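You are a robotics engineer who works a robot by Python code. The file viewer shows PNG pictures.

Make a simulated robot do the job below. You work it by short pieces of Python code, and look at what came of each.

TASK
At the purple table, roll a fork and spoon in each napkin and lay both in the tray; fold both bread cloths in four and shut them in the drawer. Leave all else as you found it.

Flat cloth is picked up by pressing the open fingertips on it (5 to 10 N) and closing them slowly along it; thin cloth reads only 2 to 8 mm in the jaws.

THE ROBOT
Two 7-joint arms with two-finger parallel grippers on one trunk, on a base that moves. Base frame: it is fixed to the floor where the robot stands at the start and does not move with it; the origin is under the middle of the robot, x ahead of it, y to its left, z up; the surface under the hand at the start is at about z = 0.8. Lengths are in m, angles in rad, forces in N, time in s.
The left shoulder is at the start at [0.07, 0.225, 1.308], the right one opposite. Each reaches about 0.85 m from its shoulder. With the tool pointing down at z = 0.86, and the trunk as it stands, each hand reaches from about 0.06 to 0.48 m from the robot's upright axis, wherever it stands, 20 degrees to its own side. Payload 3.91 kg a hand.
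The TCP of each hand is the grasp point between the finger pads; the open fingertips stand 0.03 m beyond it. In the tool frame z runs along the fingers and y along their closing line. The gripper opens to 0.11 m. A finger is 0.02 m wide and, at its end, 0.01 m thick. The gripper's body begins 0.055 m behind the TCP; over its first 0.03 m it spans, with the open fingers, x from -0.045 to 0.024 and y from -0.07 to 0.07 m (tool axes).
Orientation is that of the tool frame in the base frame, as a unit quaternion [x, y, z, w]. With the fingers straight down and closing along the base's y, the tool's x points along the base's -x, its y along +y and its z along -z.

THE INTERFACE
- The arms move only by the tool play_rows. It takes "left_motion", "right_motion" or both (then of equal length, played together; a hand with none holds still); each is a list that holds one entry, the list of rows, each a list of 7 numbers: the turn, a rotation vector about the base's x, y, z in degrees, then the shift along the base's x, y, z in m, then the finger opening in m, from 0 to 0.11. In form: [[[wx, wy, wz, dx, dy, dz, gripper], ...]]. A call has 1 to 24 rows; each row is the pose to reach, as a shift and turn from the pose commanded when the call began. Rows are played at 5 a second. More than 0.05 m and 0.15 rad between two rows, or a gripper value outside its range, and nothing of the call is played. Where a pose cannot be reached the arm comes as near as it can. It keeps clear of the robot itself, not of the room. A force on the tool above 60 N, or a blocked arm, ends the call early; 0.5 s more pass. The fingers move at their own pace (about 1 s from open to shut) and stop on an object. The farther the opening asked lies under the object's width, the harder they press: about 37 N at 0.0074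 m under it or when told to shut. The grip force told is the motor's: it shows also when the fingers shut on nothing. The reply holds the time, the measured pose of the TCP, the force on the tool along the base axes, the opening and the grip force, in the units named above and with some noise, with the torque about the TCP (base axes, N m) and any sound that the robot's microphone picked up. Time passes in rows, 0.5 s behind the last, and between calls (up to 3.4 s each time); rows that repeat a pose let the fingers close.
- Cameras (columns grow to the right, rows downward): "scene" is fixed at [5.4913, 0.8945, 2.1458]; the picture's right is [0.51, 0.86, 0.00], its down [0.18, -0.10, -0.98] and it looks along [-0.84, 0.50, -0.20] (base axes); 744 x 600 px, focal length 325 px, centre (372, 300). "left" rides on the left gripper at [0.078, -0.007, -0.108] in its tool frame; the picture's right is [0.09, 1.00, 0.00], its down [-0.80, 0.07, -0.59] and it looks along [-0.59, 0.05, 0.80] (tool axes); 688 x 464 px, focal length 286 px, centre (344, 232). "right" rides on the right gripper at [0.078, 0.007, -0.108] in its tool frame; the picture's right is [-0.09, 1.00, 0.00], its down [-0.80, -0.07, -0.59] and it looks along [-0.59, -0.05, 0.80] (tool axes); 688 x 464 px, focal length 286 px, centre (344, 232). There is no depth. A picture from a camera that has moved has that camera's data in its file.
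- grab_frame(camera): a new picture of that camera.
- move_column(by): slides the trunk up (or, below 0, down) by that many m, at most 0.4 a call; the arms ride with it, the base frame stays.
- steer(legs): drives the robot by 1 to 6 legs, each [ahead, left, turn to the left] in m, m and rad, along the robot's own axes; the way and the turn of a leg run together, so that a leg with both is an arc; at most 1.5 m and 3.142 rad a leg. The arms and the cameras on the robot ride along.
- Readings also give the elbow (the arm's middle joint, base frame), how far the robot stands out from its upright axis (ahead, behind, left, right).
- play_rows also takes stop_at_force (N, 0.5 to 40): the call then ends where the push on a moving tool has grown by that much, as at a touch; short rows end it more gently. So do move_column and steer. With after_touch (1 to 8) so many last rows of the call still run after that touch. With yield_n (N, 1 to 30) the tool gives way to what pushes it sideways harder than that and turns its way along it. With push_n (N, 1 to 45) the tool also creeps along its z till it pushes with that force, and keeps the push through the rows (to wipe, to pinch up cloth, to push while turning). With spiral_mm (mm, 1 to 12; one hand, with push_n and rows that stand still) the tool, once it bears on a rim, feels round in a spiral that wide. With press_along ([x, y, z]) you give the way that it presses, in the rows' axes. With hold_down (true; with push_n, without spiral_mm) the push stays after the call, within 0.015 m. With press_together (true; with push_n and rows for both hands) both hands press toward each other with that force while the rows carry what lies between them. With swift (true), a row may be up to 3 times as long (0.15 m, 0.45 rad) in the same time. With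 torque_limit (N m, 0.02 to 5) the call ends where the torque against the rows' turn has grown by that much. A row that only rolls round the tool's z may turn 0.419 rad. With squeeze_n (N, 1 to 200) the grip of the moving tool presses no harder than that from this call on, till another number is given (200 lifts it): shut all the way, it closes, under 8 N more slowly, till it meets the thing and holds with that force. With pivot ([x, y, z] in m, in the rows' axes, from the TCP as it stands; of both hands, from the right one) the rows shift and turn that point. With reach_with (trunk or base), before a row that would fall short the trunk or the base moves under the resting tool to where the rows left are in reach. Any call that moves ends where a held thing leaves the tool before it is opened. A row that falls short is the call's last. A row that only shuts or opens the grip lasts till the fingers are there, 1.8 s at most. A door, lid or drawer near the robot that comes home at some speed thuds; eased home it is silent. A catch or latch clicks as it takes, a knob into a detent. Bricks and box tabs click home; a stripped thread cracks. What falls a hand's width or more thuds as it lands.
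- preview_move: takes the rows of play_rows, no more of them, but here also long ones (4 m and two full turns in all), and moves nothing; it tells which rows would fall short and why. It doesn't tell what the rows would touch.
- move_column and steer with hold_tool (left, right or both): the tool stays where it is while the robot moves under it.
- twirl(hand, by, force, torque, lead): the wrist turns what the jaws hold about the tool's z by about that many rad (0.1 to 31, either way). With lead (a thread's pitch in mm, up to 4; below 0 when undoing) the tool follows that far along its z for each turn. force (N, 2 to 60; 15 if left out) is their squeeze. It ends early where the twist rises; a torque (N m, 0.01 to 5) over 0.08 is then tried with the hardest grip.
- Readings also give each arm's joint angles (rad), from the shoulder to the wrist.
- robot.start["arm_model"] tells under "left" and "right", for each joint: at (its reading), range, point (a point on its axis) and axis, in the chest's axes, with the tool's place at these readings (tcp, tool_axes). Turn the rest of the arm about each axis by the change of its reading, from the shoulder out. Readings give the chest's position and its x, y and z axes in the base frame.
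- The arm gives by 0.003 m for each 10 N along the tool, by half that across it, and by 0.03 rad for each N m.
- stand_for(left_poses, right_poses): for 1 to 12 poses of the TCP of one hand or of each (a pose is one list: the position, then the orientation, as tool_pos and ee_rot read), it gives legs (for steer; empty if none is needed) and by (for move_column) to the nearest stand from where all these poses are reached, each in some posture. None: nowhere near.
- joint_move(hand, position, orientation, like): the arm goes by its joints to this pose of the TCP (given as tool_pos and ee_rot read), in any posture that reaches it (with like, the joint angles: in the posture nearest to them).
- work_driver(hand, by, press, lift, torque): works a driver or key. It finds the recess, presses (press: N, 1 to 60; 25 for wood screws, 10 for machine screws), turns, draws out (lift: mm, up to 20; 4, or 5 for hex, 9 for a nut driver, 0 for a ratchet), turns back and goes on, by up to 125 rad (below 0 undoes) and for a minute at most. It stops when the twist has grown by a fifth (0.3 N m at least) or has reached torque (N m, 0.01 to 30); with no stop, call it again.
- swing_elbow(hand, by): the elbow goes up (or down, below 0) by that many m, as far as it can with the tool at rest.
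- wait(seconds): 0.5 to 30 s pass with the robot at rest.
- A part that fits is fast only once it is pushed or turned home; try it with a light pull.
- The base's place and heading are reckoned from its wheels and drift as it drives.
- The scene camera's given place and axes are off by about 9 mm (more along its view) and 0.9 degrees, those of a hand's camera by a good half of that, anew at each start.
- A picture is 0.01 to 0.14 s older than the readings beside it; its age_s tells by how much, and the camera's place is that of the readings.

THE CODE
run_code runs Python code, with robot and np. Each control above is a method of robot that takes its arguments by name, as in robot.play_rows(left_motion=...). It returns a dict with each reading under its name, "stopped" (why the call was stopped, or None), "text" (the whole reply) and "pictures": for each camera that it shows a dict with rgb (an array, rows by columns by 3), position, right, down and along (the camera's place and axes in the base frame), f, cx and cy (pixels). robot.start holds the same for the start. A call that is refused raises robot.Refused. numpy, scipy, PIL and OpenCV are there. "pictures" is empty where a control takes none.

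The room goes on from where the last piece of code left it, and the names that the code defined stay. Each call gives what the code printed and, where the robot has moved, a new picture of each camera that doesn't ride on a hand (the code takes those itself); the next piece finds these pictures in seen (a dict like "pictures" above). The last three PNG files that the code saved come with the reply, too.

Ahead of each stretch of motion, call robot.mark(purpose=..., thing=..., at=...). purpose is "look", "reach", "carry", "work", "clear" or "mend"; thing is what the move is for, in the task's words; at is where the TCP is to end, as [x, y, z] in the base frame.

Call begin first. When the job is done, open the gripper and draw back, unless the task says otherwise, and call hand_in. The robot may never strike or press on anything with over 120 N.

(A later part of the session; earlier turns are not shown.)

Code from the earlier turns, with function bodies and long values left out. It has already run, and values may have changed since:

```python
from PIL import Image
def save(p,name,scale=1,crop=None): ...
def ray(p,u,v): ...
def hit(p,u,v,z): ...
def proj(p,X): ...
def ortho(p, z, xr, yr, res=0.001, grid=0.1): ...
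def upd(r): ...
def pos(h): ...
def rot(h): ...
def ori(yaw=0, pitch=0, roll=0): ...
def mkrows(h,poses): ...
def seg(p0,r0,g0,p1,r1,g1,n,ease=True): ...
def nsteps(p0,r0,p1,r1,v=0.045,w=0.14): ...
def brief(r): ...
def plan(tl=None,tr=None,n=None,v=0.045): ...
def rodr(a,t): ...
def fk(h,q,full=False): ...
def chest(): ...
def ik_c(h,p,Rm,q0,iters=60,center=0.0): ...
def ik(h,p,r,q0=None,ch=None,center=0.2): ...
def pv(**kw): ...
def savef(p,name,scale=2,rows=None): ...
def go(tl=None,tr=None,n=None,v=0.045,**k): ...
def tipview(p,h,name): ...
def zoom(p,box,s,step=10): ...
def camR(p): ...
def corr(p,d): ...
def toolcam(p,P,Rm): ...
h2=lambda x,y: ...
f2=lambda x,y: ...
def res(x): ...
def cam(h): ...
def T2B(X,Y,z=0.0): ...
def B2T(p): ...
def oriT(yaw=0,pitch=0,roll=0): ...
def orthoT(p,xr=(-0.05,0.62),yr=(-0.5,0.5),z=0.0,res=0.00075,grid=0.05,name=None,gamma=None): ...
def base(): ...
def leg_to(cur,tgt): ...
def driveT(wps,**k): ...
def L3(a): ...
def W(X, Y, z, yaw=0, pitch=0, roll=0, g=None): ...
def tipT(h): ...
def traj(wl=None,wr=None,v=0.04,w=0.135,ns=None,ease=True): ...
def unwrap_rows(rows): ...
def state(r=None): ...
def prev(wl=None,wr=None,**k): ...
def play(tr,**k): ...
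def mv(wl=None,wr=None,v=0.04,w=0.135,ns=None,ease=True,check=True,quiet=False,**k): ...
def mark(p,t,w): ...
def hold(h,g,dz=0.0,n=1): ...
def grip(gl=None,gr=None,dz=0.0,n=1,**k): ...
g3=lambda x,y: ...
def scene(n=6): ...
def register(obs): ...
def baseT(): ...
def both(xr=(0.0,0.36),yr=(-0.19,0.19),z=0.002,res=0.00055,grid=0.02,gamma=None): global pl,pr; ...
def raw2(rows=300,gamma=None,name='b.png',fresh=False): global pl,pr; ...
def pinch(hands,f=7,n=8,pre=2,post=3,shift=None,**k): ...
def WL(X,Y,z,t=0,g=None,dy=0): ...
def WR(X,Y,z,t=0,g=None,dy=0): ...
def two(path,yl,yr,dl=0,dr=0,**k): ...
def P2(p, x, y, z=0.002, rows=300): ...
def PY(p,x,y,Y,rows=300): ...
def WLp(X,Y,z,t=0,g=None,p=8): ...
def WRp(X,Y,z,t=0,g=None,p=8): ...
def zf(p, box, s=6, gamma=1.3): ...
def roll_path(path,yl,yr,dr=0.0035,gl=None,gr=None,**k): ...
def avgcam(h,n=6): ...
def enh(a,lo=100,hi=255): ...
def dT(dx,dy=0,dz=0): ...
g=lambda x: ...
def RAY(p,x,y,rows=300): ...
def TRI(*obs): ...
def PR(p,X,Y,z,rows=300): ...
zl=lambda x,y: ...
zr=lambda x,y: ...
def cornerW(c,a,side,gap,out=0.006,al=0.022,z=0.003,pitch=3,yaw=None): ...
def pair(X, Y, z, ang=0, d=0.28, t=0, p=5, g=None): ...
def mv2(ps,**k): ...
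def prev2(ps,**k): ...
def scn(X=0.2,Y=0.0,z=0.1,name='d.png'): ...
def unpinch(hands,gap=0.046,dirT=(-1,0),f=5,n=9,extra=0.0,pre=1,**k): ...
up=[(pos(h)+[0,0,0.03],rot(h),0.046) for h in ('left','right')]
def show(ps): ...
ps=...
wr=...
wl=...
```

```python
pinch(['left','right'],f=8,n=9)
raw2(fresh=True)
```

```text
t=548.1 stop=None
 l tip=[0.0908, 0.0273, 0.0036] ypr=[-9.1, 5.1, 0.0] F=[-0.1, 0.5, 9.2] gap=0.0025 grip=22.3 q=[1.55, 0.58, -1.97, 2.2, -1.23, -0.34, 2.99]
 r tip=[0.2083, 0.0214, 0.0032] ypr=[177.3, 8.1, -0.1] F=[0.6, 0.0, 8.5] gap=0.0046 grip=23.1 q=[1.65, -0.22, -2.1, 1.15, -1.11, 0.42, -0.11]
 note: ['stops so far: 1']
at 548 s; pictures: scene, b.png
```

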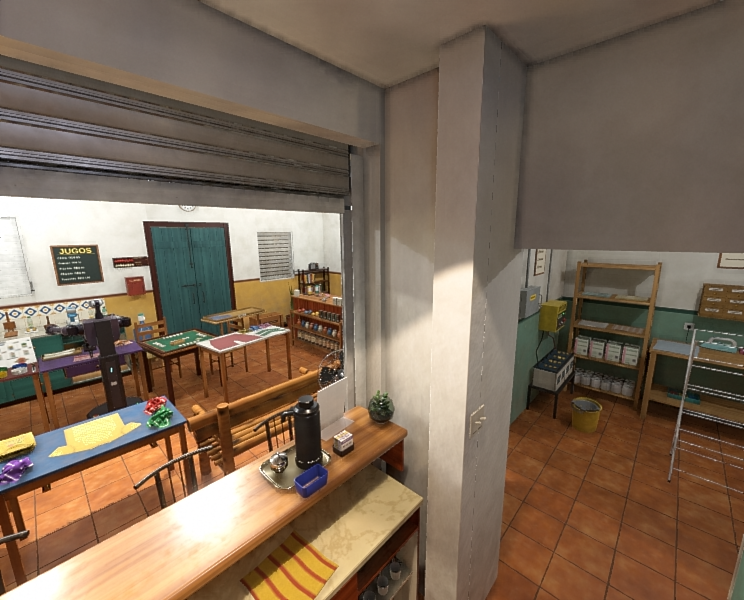

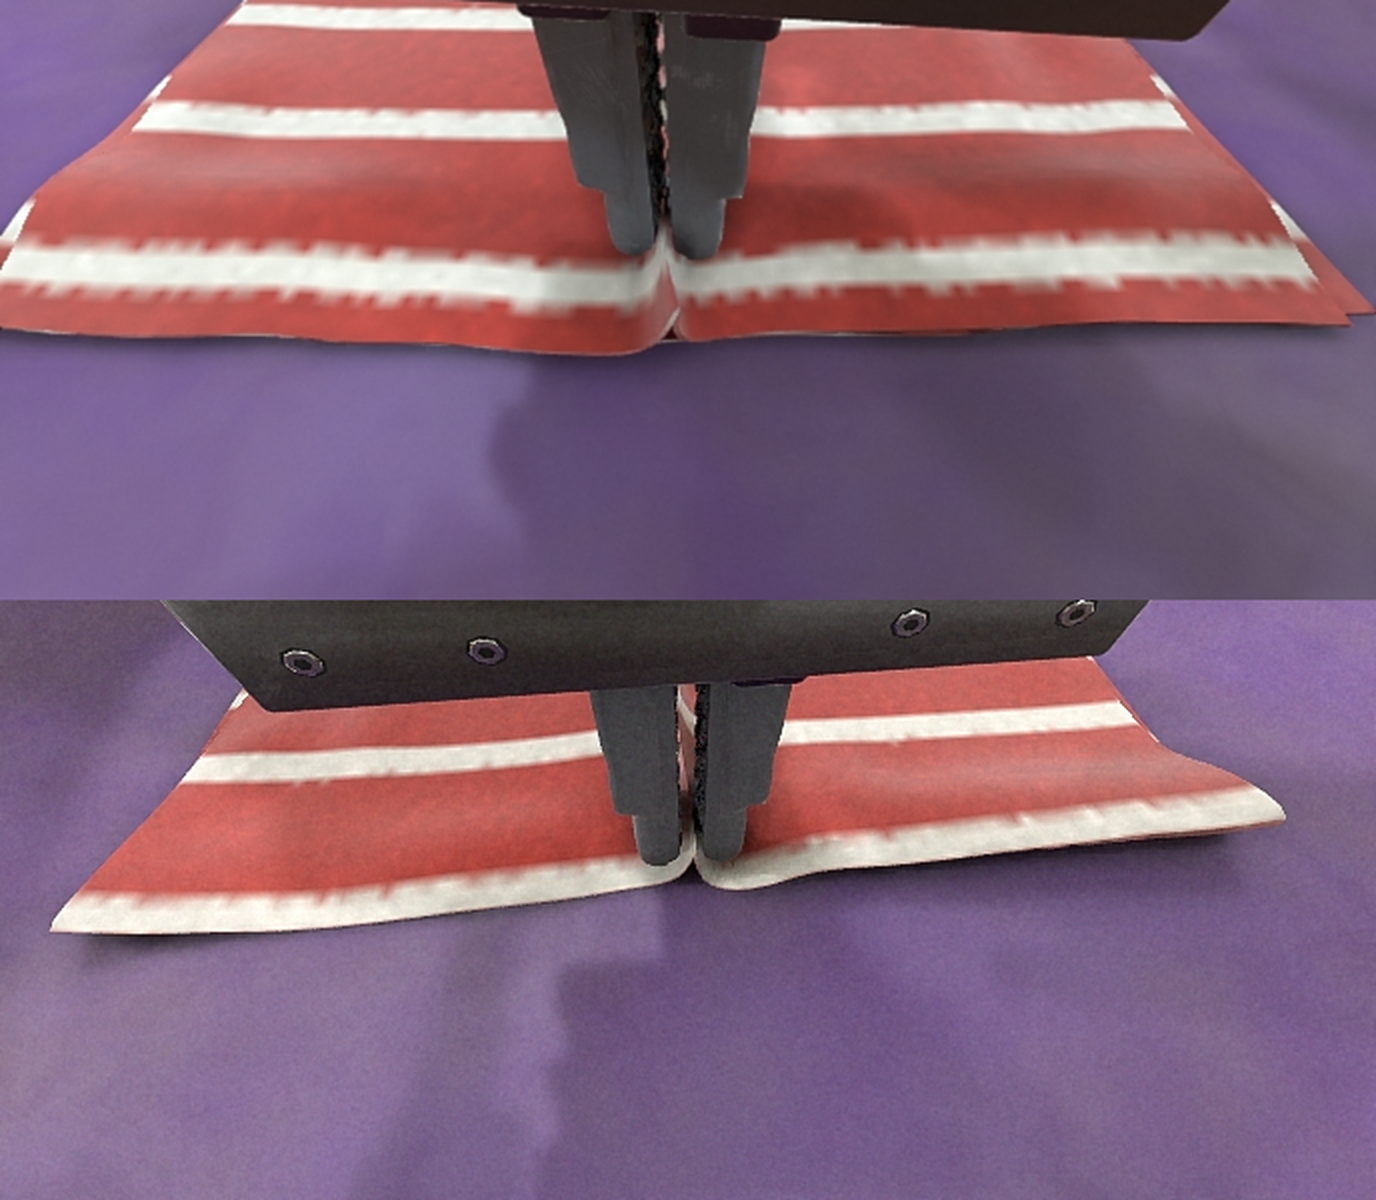

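```python
wl=[W(0.091,0.0273,0.014,-10,5,0,0.0),W(0.092,0.0273,0.016,-10,5,0,0.04)]
wr=[W(0.208,0.0214,0.014,177.3,8,0,0.0),W(0.208,0.0214,0.028,177.3,8,0,0.0)]
mark('mend','red bread cloth',wl[-1])
mv(wl,wr,v=0.01,ns=[2,4],ease=False)
raw2(fresh=True)
```

```text
t=549.8 stop=None
 l tip=[0.0922, 0.0281, 0.0128] ypr=[-9.5, 4.9, -0.3] F=[0.3, 3.0, -0.2] gap=0.0401 grip=0.1 q=[1.57, 0.59, -1.95, 2.22, -1.25, -0.32, 2.99]
 r tip=[0.2086, 0.0214, 0.0243] ypr=[177.4, 8.2, 0.0] F=[-0.3, -1.1, -1.3] gap=0.0044 grip=22.4 q=[1.69, -0.19, -2.06, 1.2, -1.14, 0.43, -0.1]
 note: ['stops so far: 1']
at 550 s; pictures: scene, b.png
```

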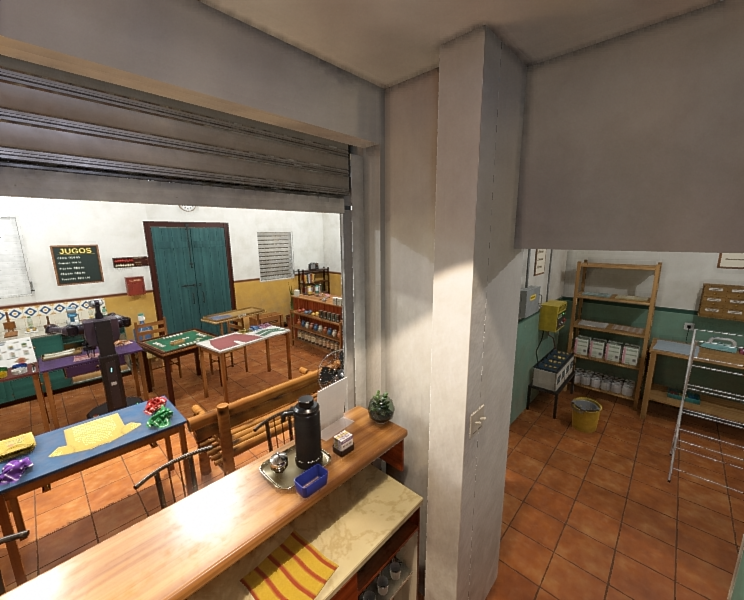

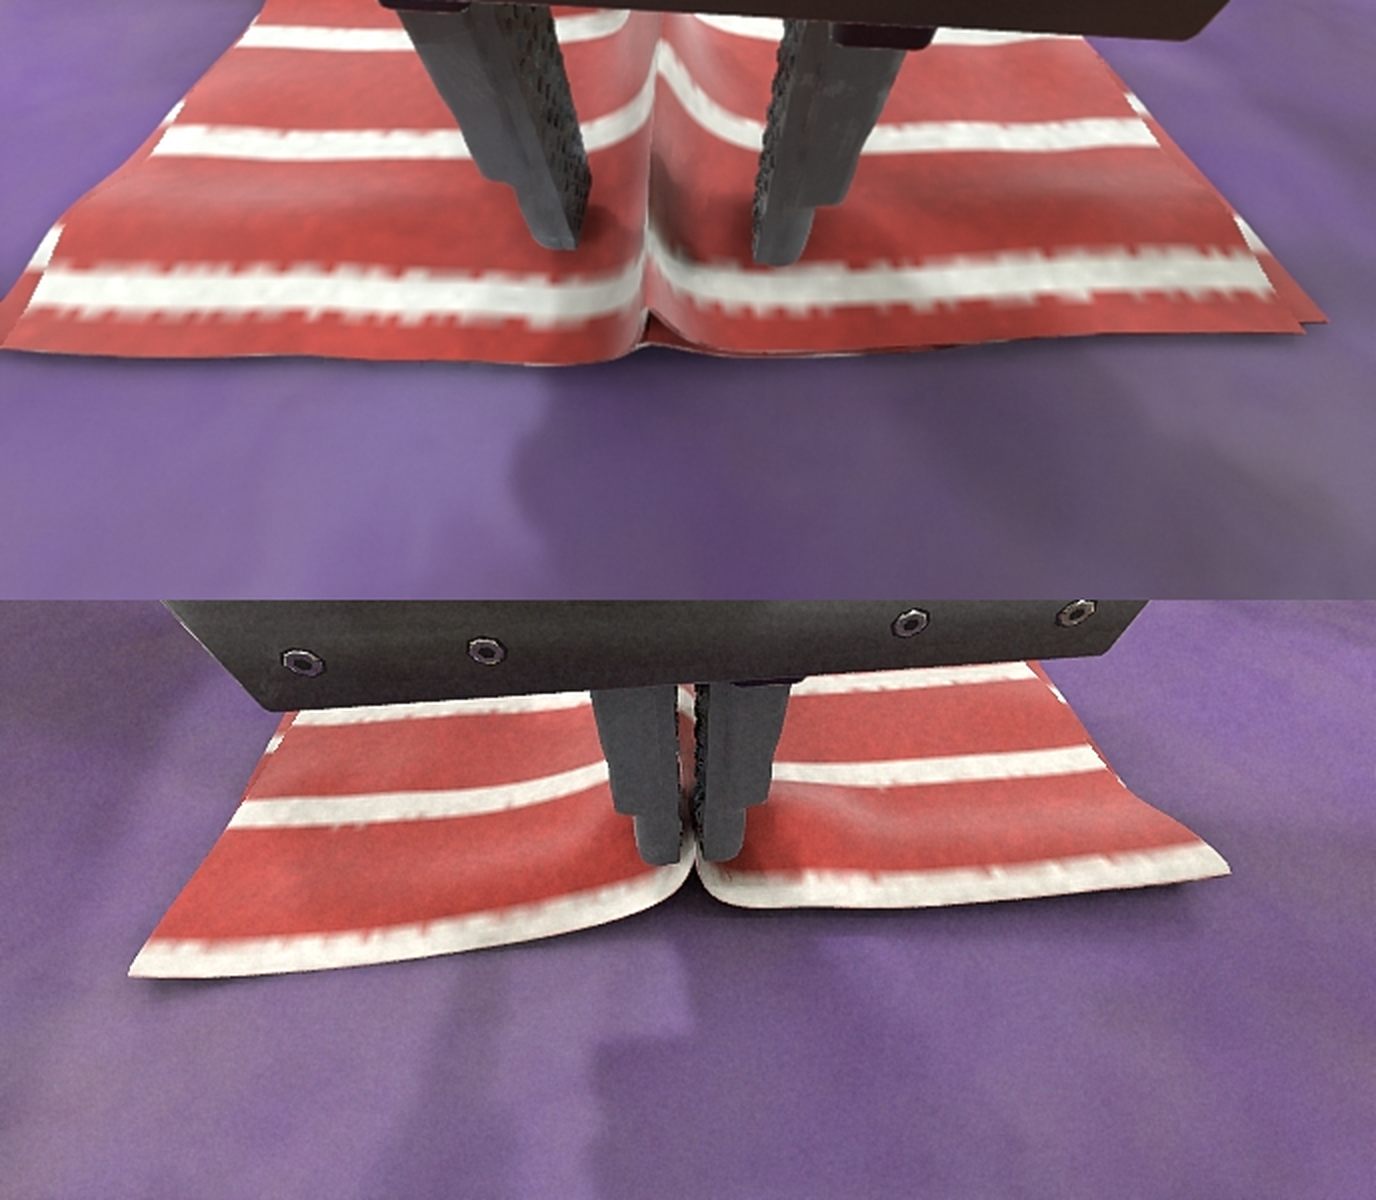

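```python
mv([W(0.096,0.028,0.0045,-9,5,0,0.032)],None,v=0.005,ns=[3],ease=False)
pinch(['left'],f=5,n=7,pre=1)
raw2(fresh=True)
```

```text
t=550.9 stop=None
 l tip=[0.0955, 0.0275, 0.0051] ypr=[-9.5, 4.7, 0.2] F=[0.3, 2.9, 0.8] gap=0.0321 grip=0.1 q=[1.55, 0.58, -1.96, 2.19, -1.24, -0.32, 2.98]
 r tip=[0.2084, 0.0212, 0.0246] ypr=[177.4, 8.2, 0.0] F=[-0.4, -0.7, -0.4] gap=0.0044 grip=23.1 q=[1.69, -0.19, -2.06, 1.2, -1.14, 0.43, -0.1]
 note: ['stops so far: 1']
t=553.8 stop=None
 l tip=[0.0962, 0.0279, 0.0037] ypr=[-9.1, 5.0, 0.3] F=[-2.3, 3.6, 4.4] gap=0.0034 grip=23.4 q=[1.55, 0.58, -1.96, 2.19, -1.24, -0.34, 2.99]
 r tip=[0.2085, 0.0211, 0.0244] ypr=[177.4, 8.2, 0.0] F=[-0.4, -0.7, -0.4] gap=0.0044 grip=22.3 q=[1.69, -0.19, -2.06, 1.2, -1.14, 0.43, -0.1]
 note: ['stops so far: 1']
at 554 s; pictures: scene, b.png
```

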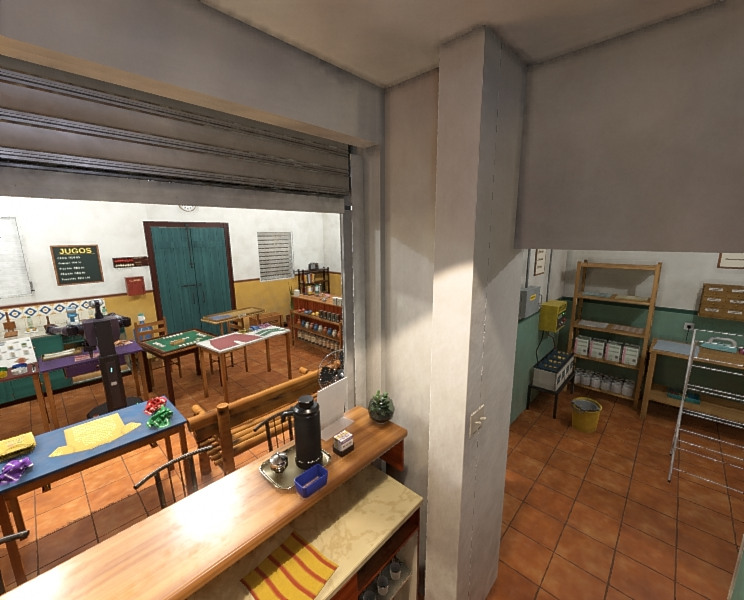

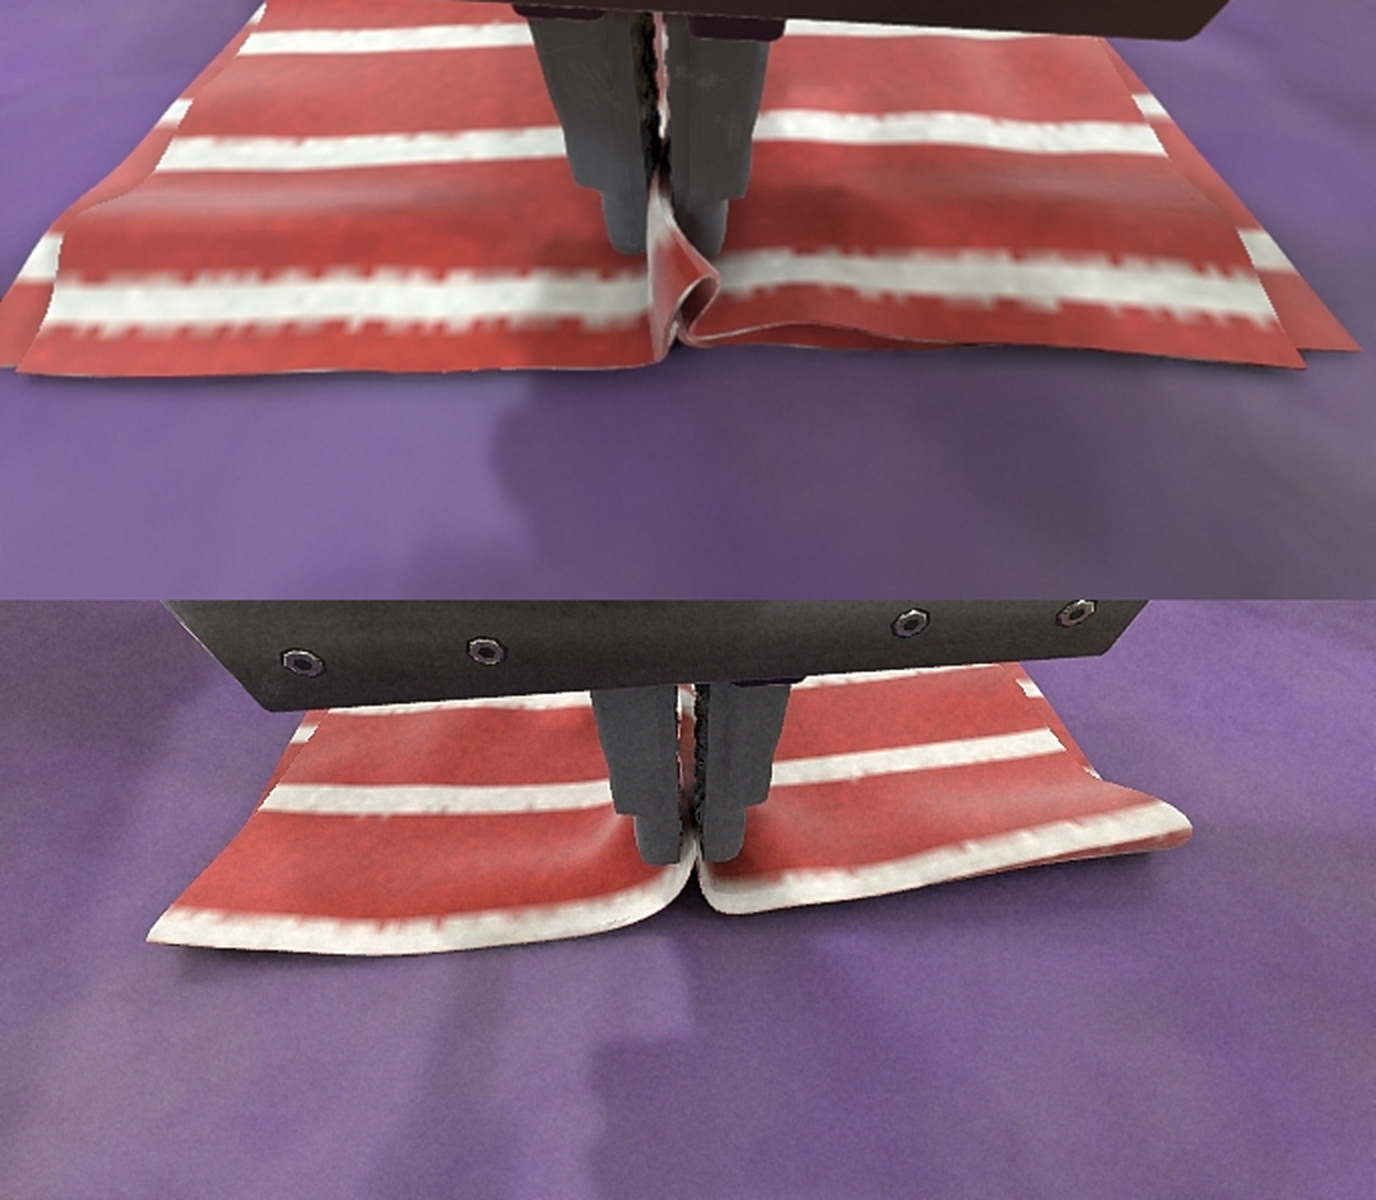

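```python
Image.fromarray(zf(avgcam('left',5),(560,150,800,400),8,1.0)).save('c.png')
wl=[W(0.100,0.034,0.045,-14,5,0,0.0)]
wr=[W(0.211,0.016,0.060,171,8,0,0.0)]
mark('work','red bread cloth',wl[-1])
mv(wl,wr,v=0.012)
raw2(fresh=True)
```

```text
t=555.2 stop=None
 l tip=[0.1004, 0.0338, 0.0437] ypr=[-14.2, 4.9, -0.2] F=[-1.8, 0.3, 0.9] gap=0.0034 grip=22.8 q=[1.63, 0.64, -1.89, 2.26, -1.3, -0.23, 2.91]
 r tip=[0.2104, 0.0163, 0.0607] ypr=[171.1, 8.0, 0.3] F=[-0.5, -1.0, -1.1] gap=0.0044 grip=22.7 q=[1.75, -0.14, -1.99, 1.26, -1.2, 0.43, 0.0]
 note: ['stops so far: 1']
at 555 s; pictures: scene, c.png, b.png
```

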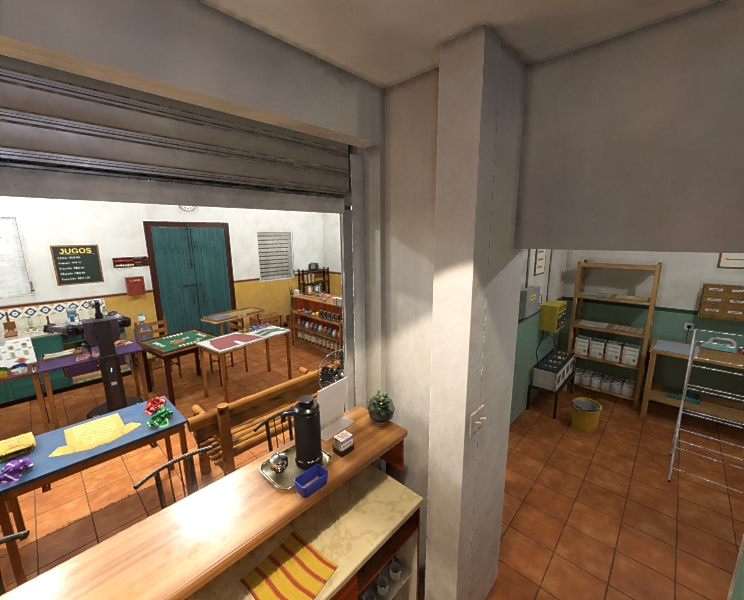

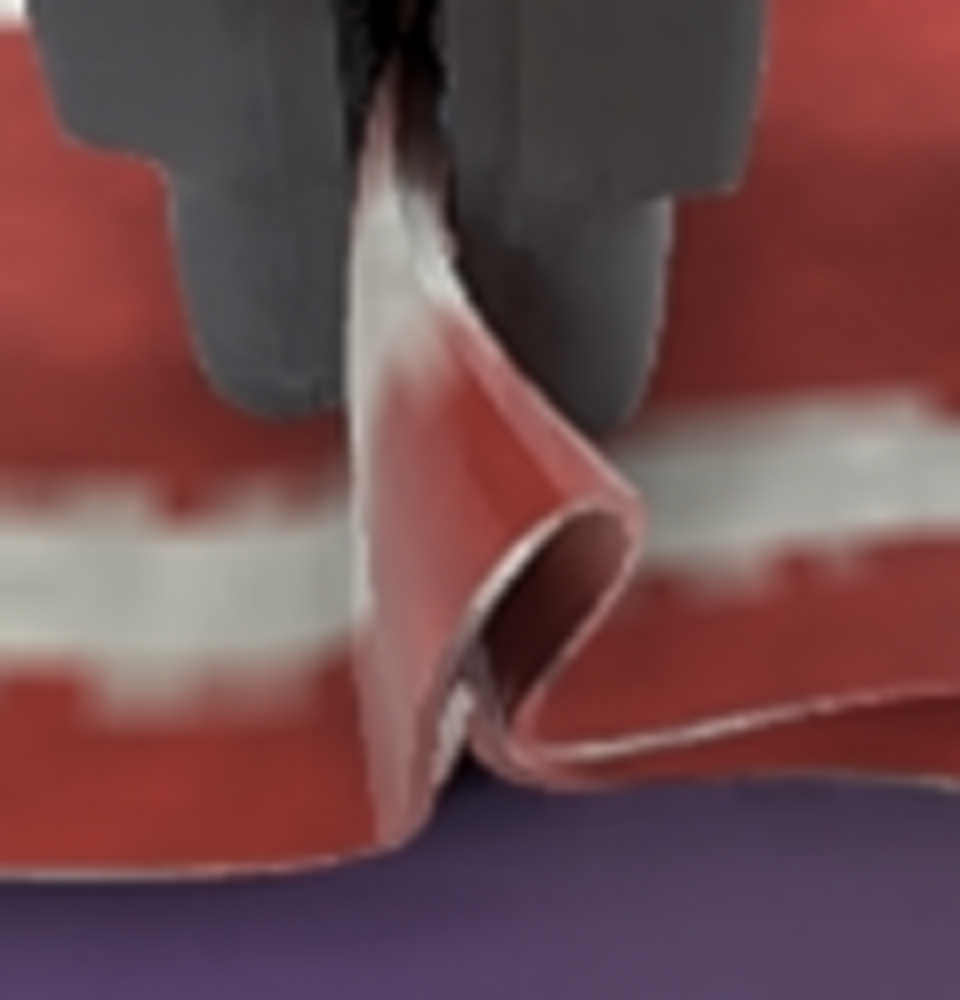

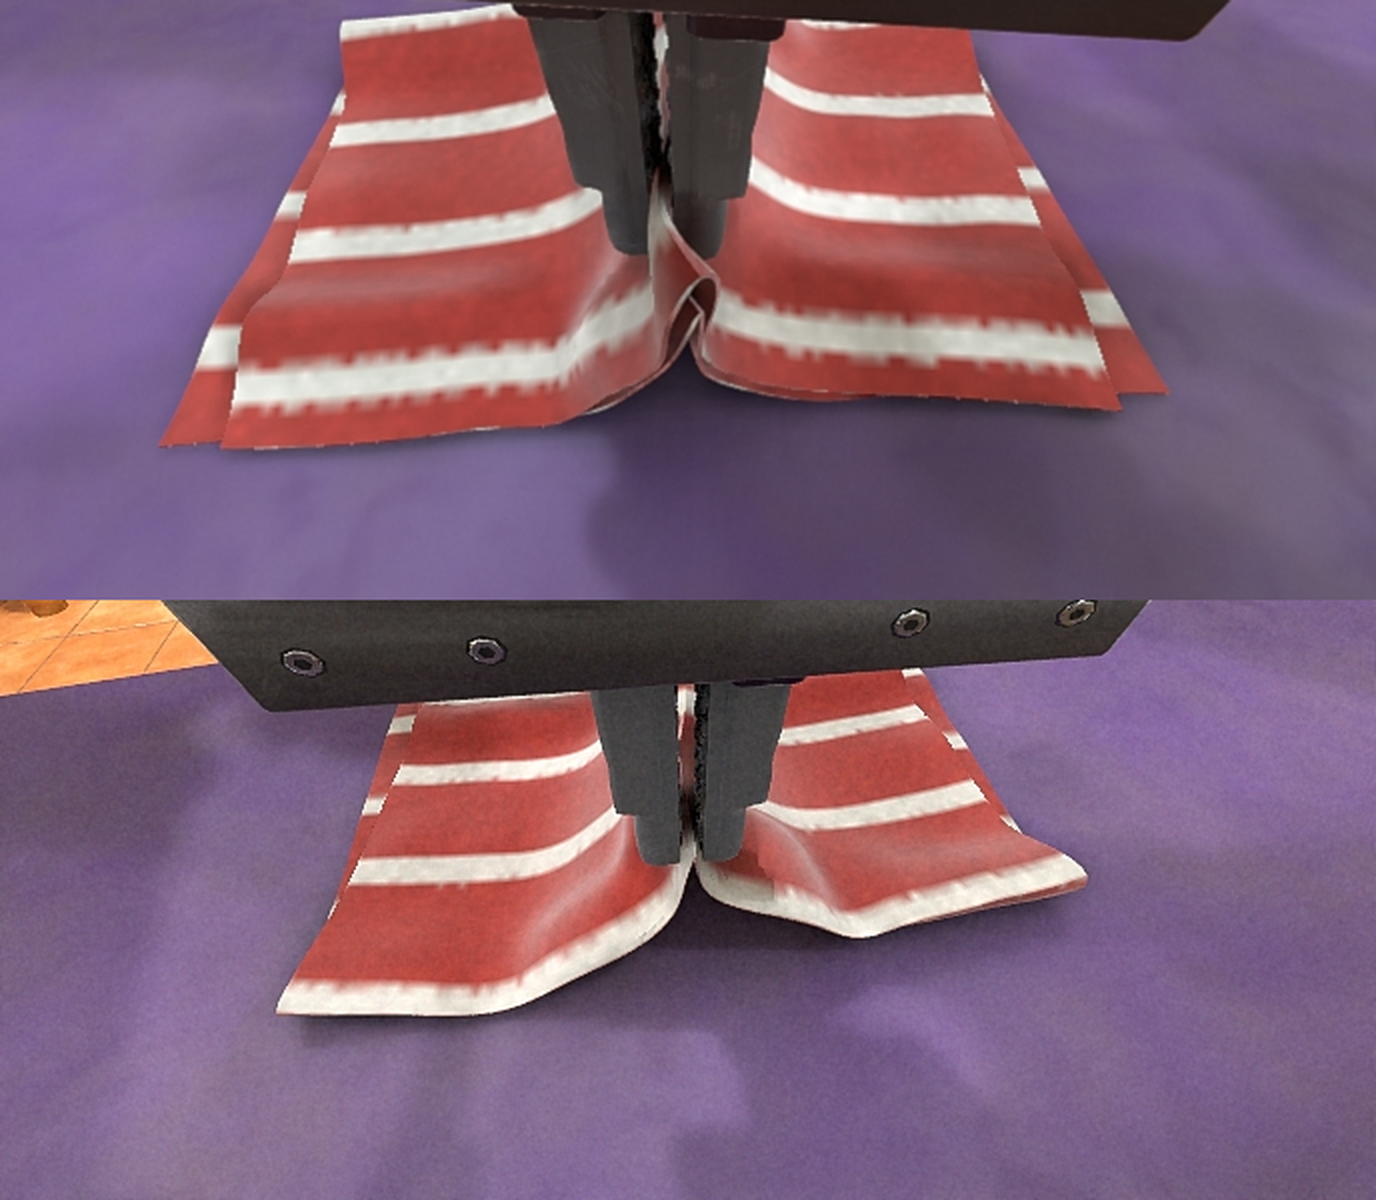

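```python
def pairz(X,Y,z,ang=0,d=0.112,t=0,p=6,g=None,dz=0.012):
    a=pair(X,Y,z,ang,d,t,p,g); return [a[0],(a[1][0]+[0,0,dz],a[1][1],a[1][2])]
ps=[pairz(0.175,0.035,0.11,62),pairz(0.205,0.07,0.165,35),pairz(0.235,0.12,0.17,0)]
mark('work','red bread cloth',ps[-1][0])
mv2(ps,v=0.025,w=0.11)
raw2(fresh=True); scn()
```

```text
t=558.6 stop=None
 l tip=[0.235, 0.1758, 0.1699] ypr=[-89.7, 6.2, 0.2] F=[-2.4, 1.4, 0.2] gap=0.0034 grip=22.6 q=[2.17, 0.92, -2.13, 1.87, -1.31, 0.37, 0.9]
 r tip=[0.2352, 0.0641, 0.1815] ypr=[90.2, 5.9, -0.5] F=[1.3, -0.4, -0.8] gap=0.0044 grip=22.4 q=[1.98, -0.16, -1.86, 1.26, -1.24, 0.49, 1.47]
 note: ['stops so far: 1']
at 560 s; pictures: scene, b.png, d.png
```

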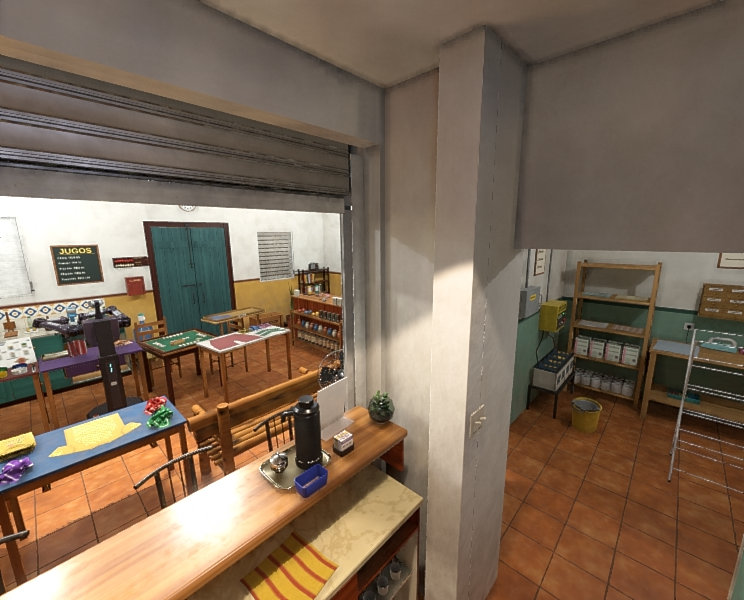

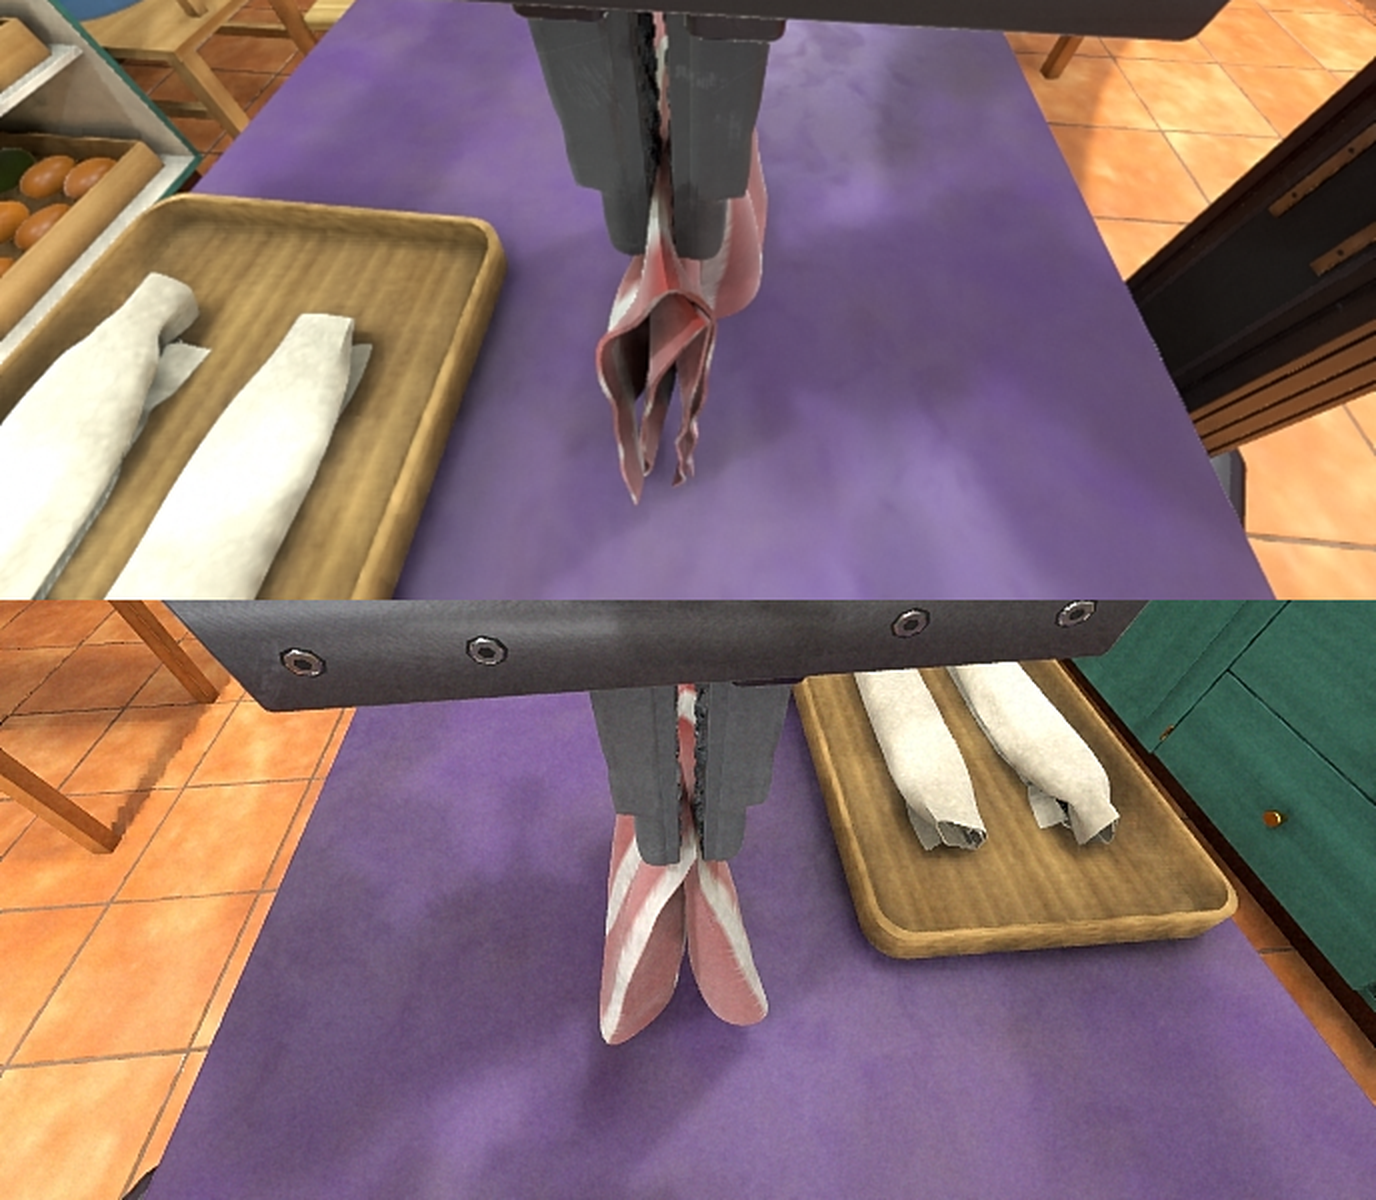

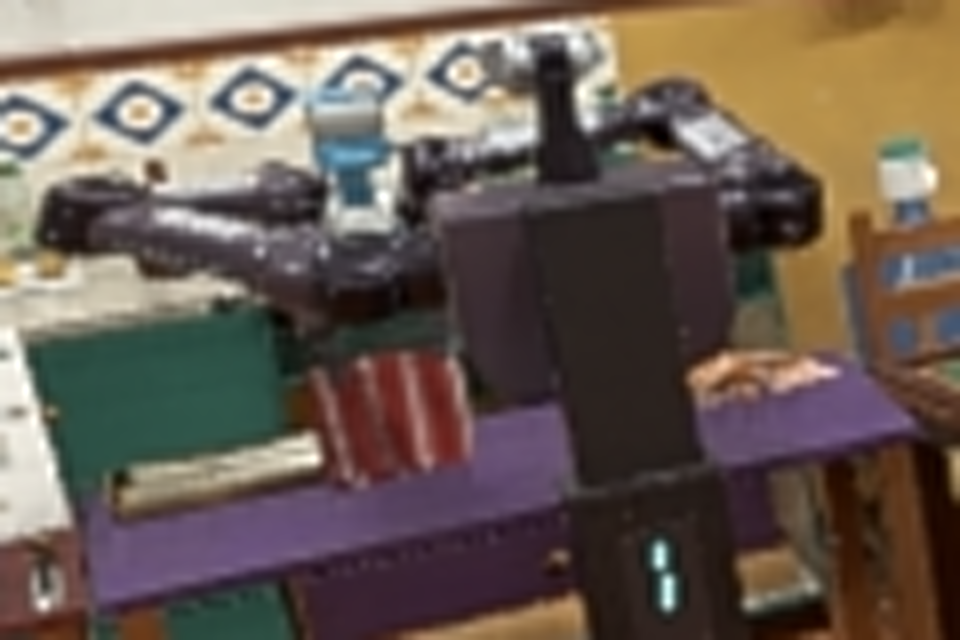

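```python
ps=[pairz(0.222,0.12,0.148,0,0.113,2),pairz(0.17,0.12,0.105,-1,0.114,8,dz=0.01),pairz(0.115,0.12,0.05,-3,0.114,16,dz=0.005),pairz(0.082,0.12,0.014,-5,0.114,24,dz=0.0)]
mark('work','red bread cloth',ps[-1][0])
mv2(ps,v=0.018)
both(xr=(0.0,0.30),yr=(-0.04,0.28),res=0.0005,z=0.005)
raw2()
```

```text
NOT PLAYED: right hand would fall short: row 14 (row 14: the arm would meet the robot's body; short by 0.009 m and 0.017 rad; the last pose is in reach with the trunk moved by 0.05 m; with reach_with the robot looks for a place from which the rows are in reach)
Traceback (most recent call last):
  File "code193", line 3, in <module>
    mv2(ps,v=0.018)
    ~~~^^^^^^^^^^^^
  File "code173", line 10, in mv2
    def mv2(ps,**k): return mv([p[0] for p in ps],[p[1] for p in ps],**k)
                            ~~^^^^^^^^^^^^^^^^^^^^^^^^^^^^^^^^^^^^^^^^^^^
  File "code14", line 60, in mv
    if 'every row is in reach' not in t: print('NOT PLAYED:',t); raise RuntimeError('reach')
                                                                 ^^^^^^^^^^^^^^^^^^^^^^^^^^^
RuntimeError: reach
at 560 s; pictures: scene
```

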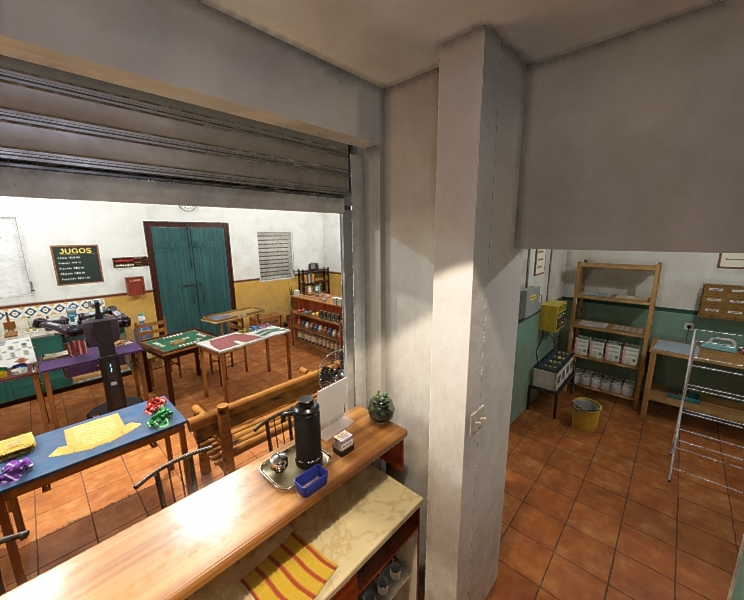

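```python
ps=[pairz(0.225,0.12,0.148,0,0.113,2),pairz(0.18,0.12,0.105,-1,0.114,8,dz=0.01),pairz(0.13,0.12,0.05,-3,0.114,16,dz=0.005),pairz(0.097,0.12,0.014,-5,0.114,23,dz=0.0)]
mark('work','red bread cloth',ps[-1][0])
mv2(ps,v=0.018)
both(xr=(0.0,0.30),yr=(-0.04,0.28),res=0.0005,z=0.005)
raw2()
```

```text
t=563.5 stop=None
 l tip=[0.1014, 0.177, 0.0142] ypr=[-97.5, 5.2, 23.2] F=[-1.8, 0.3, 2.3] gap=0.0034 grip=22.7 q=[1.62, 1.58, -2.23, 2.44, -0.7, -0.58, 0.42]
 r tip=[0.0918, 0.0626, 0.0144] ypr=[87.0, 5.5, -22.9] F=[-2.3, 0.6, 1.2] gap=0.0044 grip=22.8 q=[1.65, -0.36, -1.99, 1.75, -1.26, -0.39, 2.19]
 note: ['stops so far: 1']
at 563 s; pictures: scene, a.png, b.png
```

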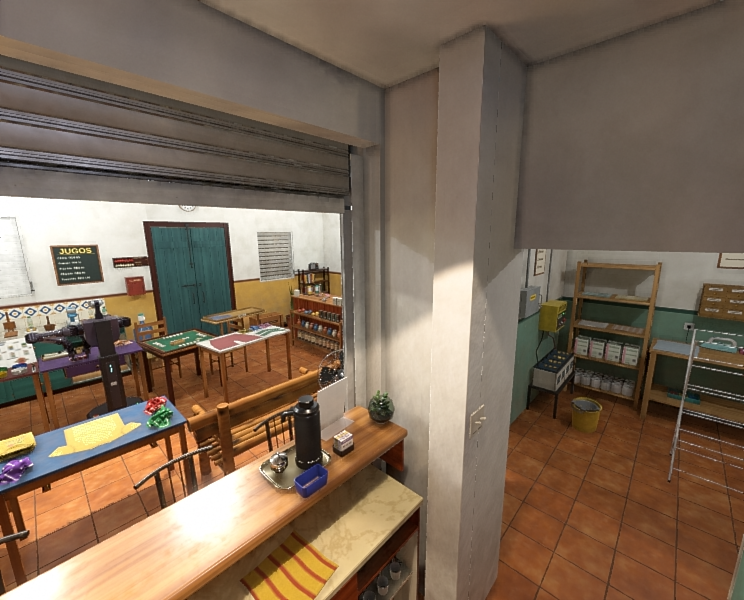

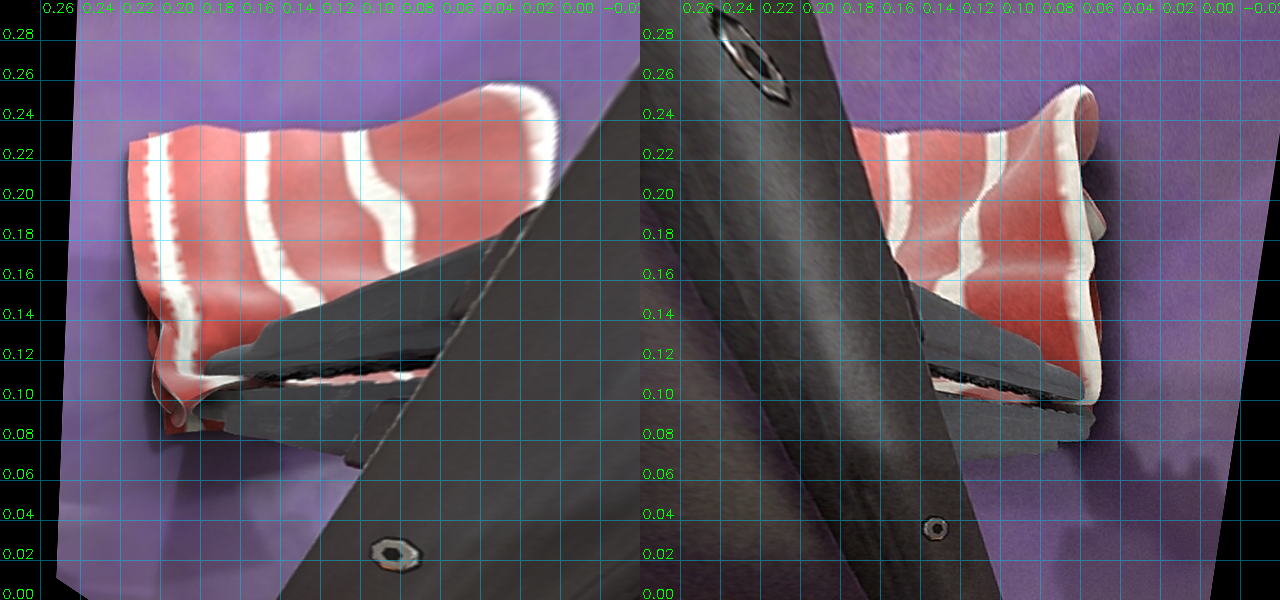

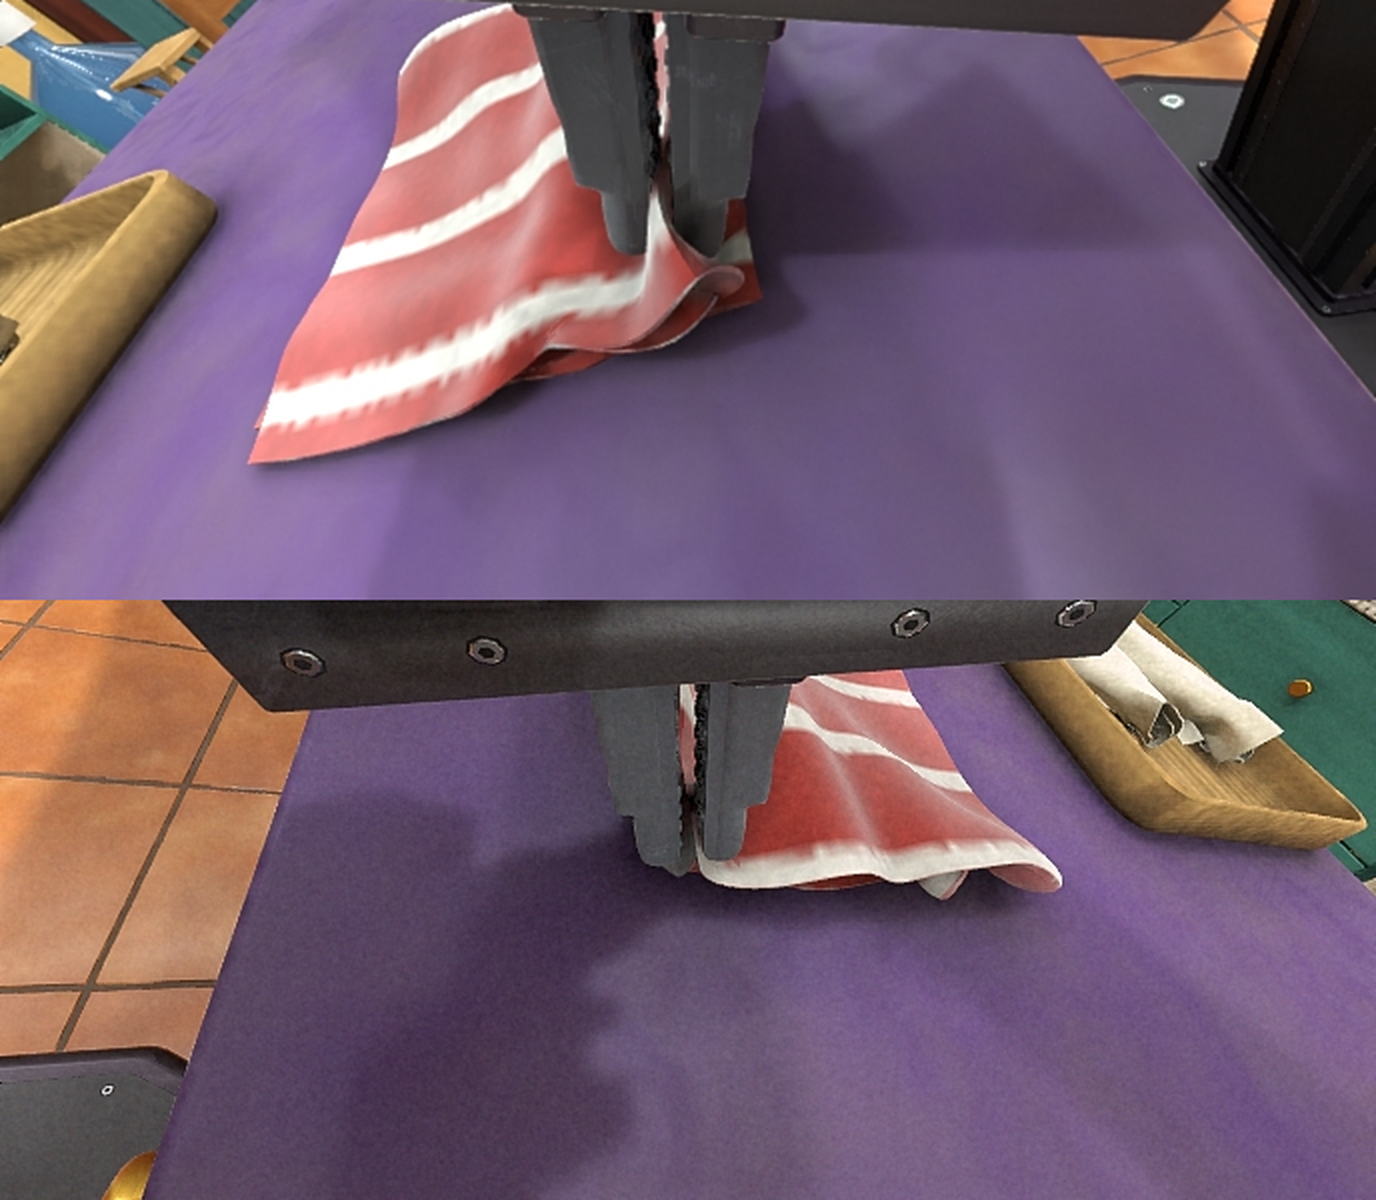

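```python
ps=[pairz(0.14,0.12,0.09,-2,0.114,12,dz=0.006),pairz(0.21,0.12,0.165,0,0.115,6),pairz(0.295,0.12,0.175,0,0.116,6)]
mark('mend','red bread cloth',ps[-1][0])
mv2(ps,v=0.03)
raw2(fresh=True); scn()
```

```text
t=566.6 stop=None
 l tip=[0.2958, 0.1781, 0.1746] ypr=[-90.5, 6.3, 5.9] F=[-2.7, 2.0, -1.6] gap=0.0034 grip=22.4 q=[2.09, 0.86, -2.07, 1.7, -1.27, 0.31, 0.82]
 r tip=[0.2957, 0.0623, 0.1865] ypr=[90.8, 5.9, -6.1] F=[1.0, 0.6, -0.7] gap=0.0044 grip=22.5 q=[1.99, -0.22, -1.95, 1.09, -1.2, 0.5, 1.36]
 note: ['stops so far: 1']
at 568 s; pictures: scene, b.png, d.png
```

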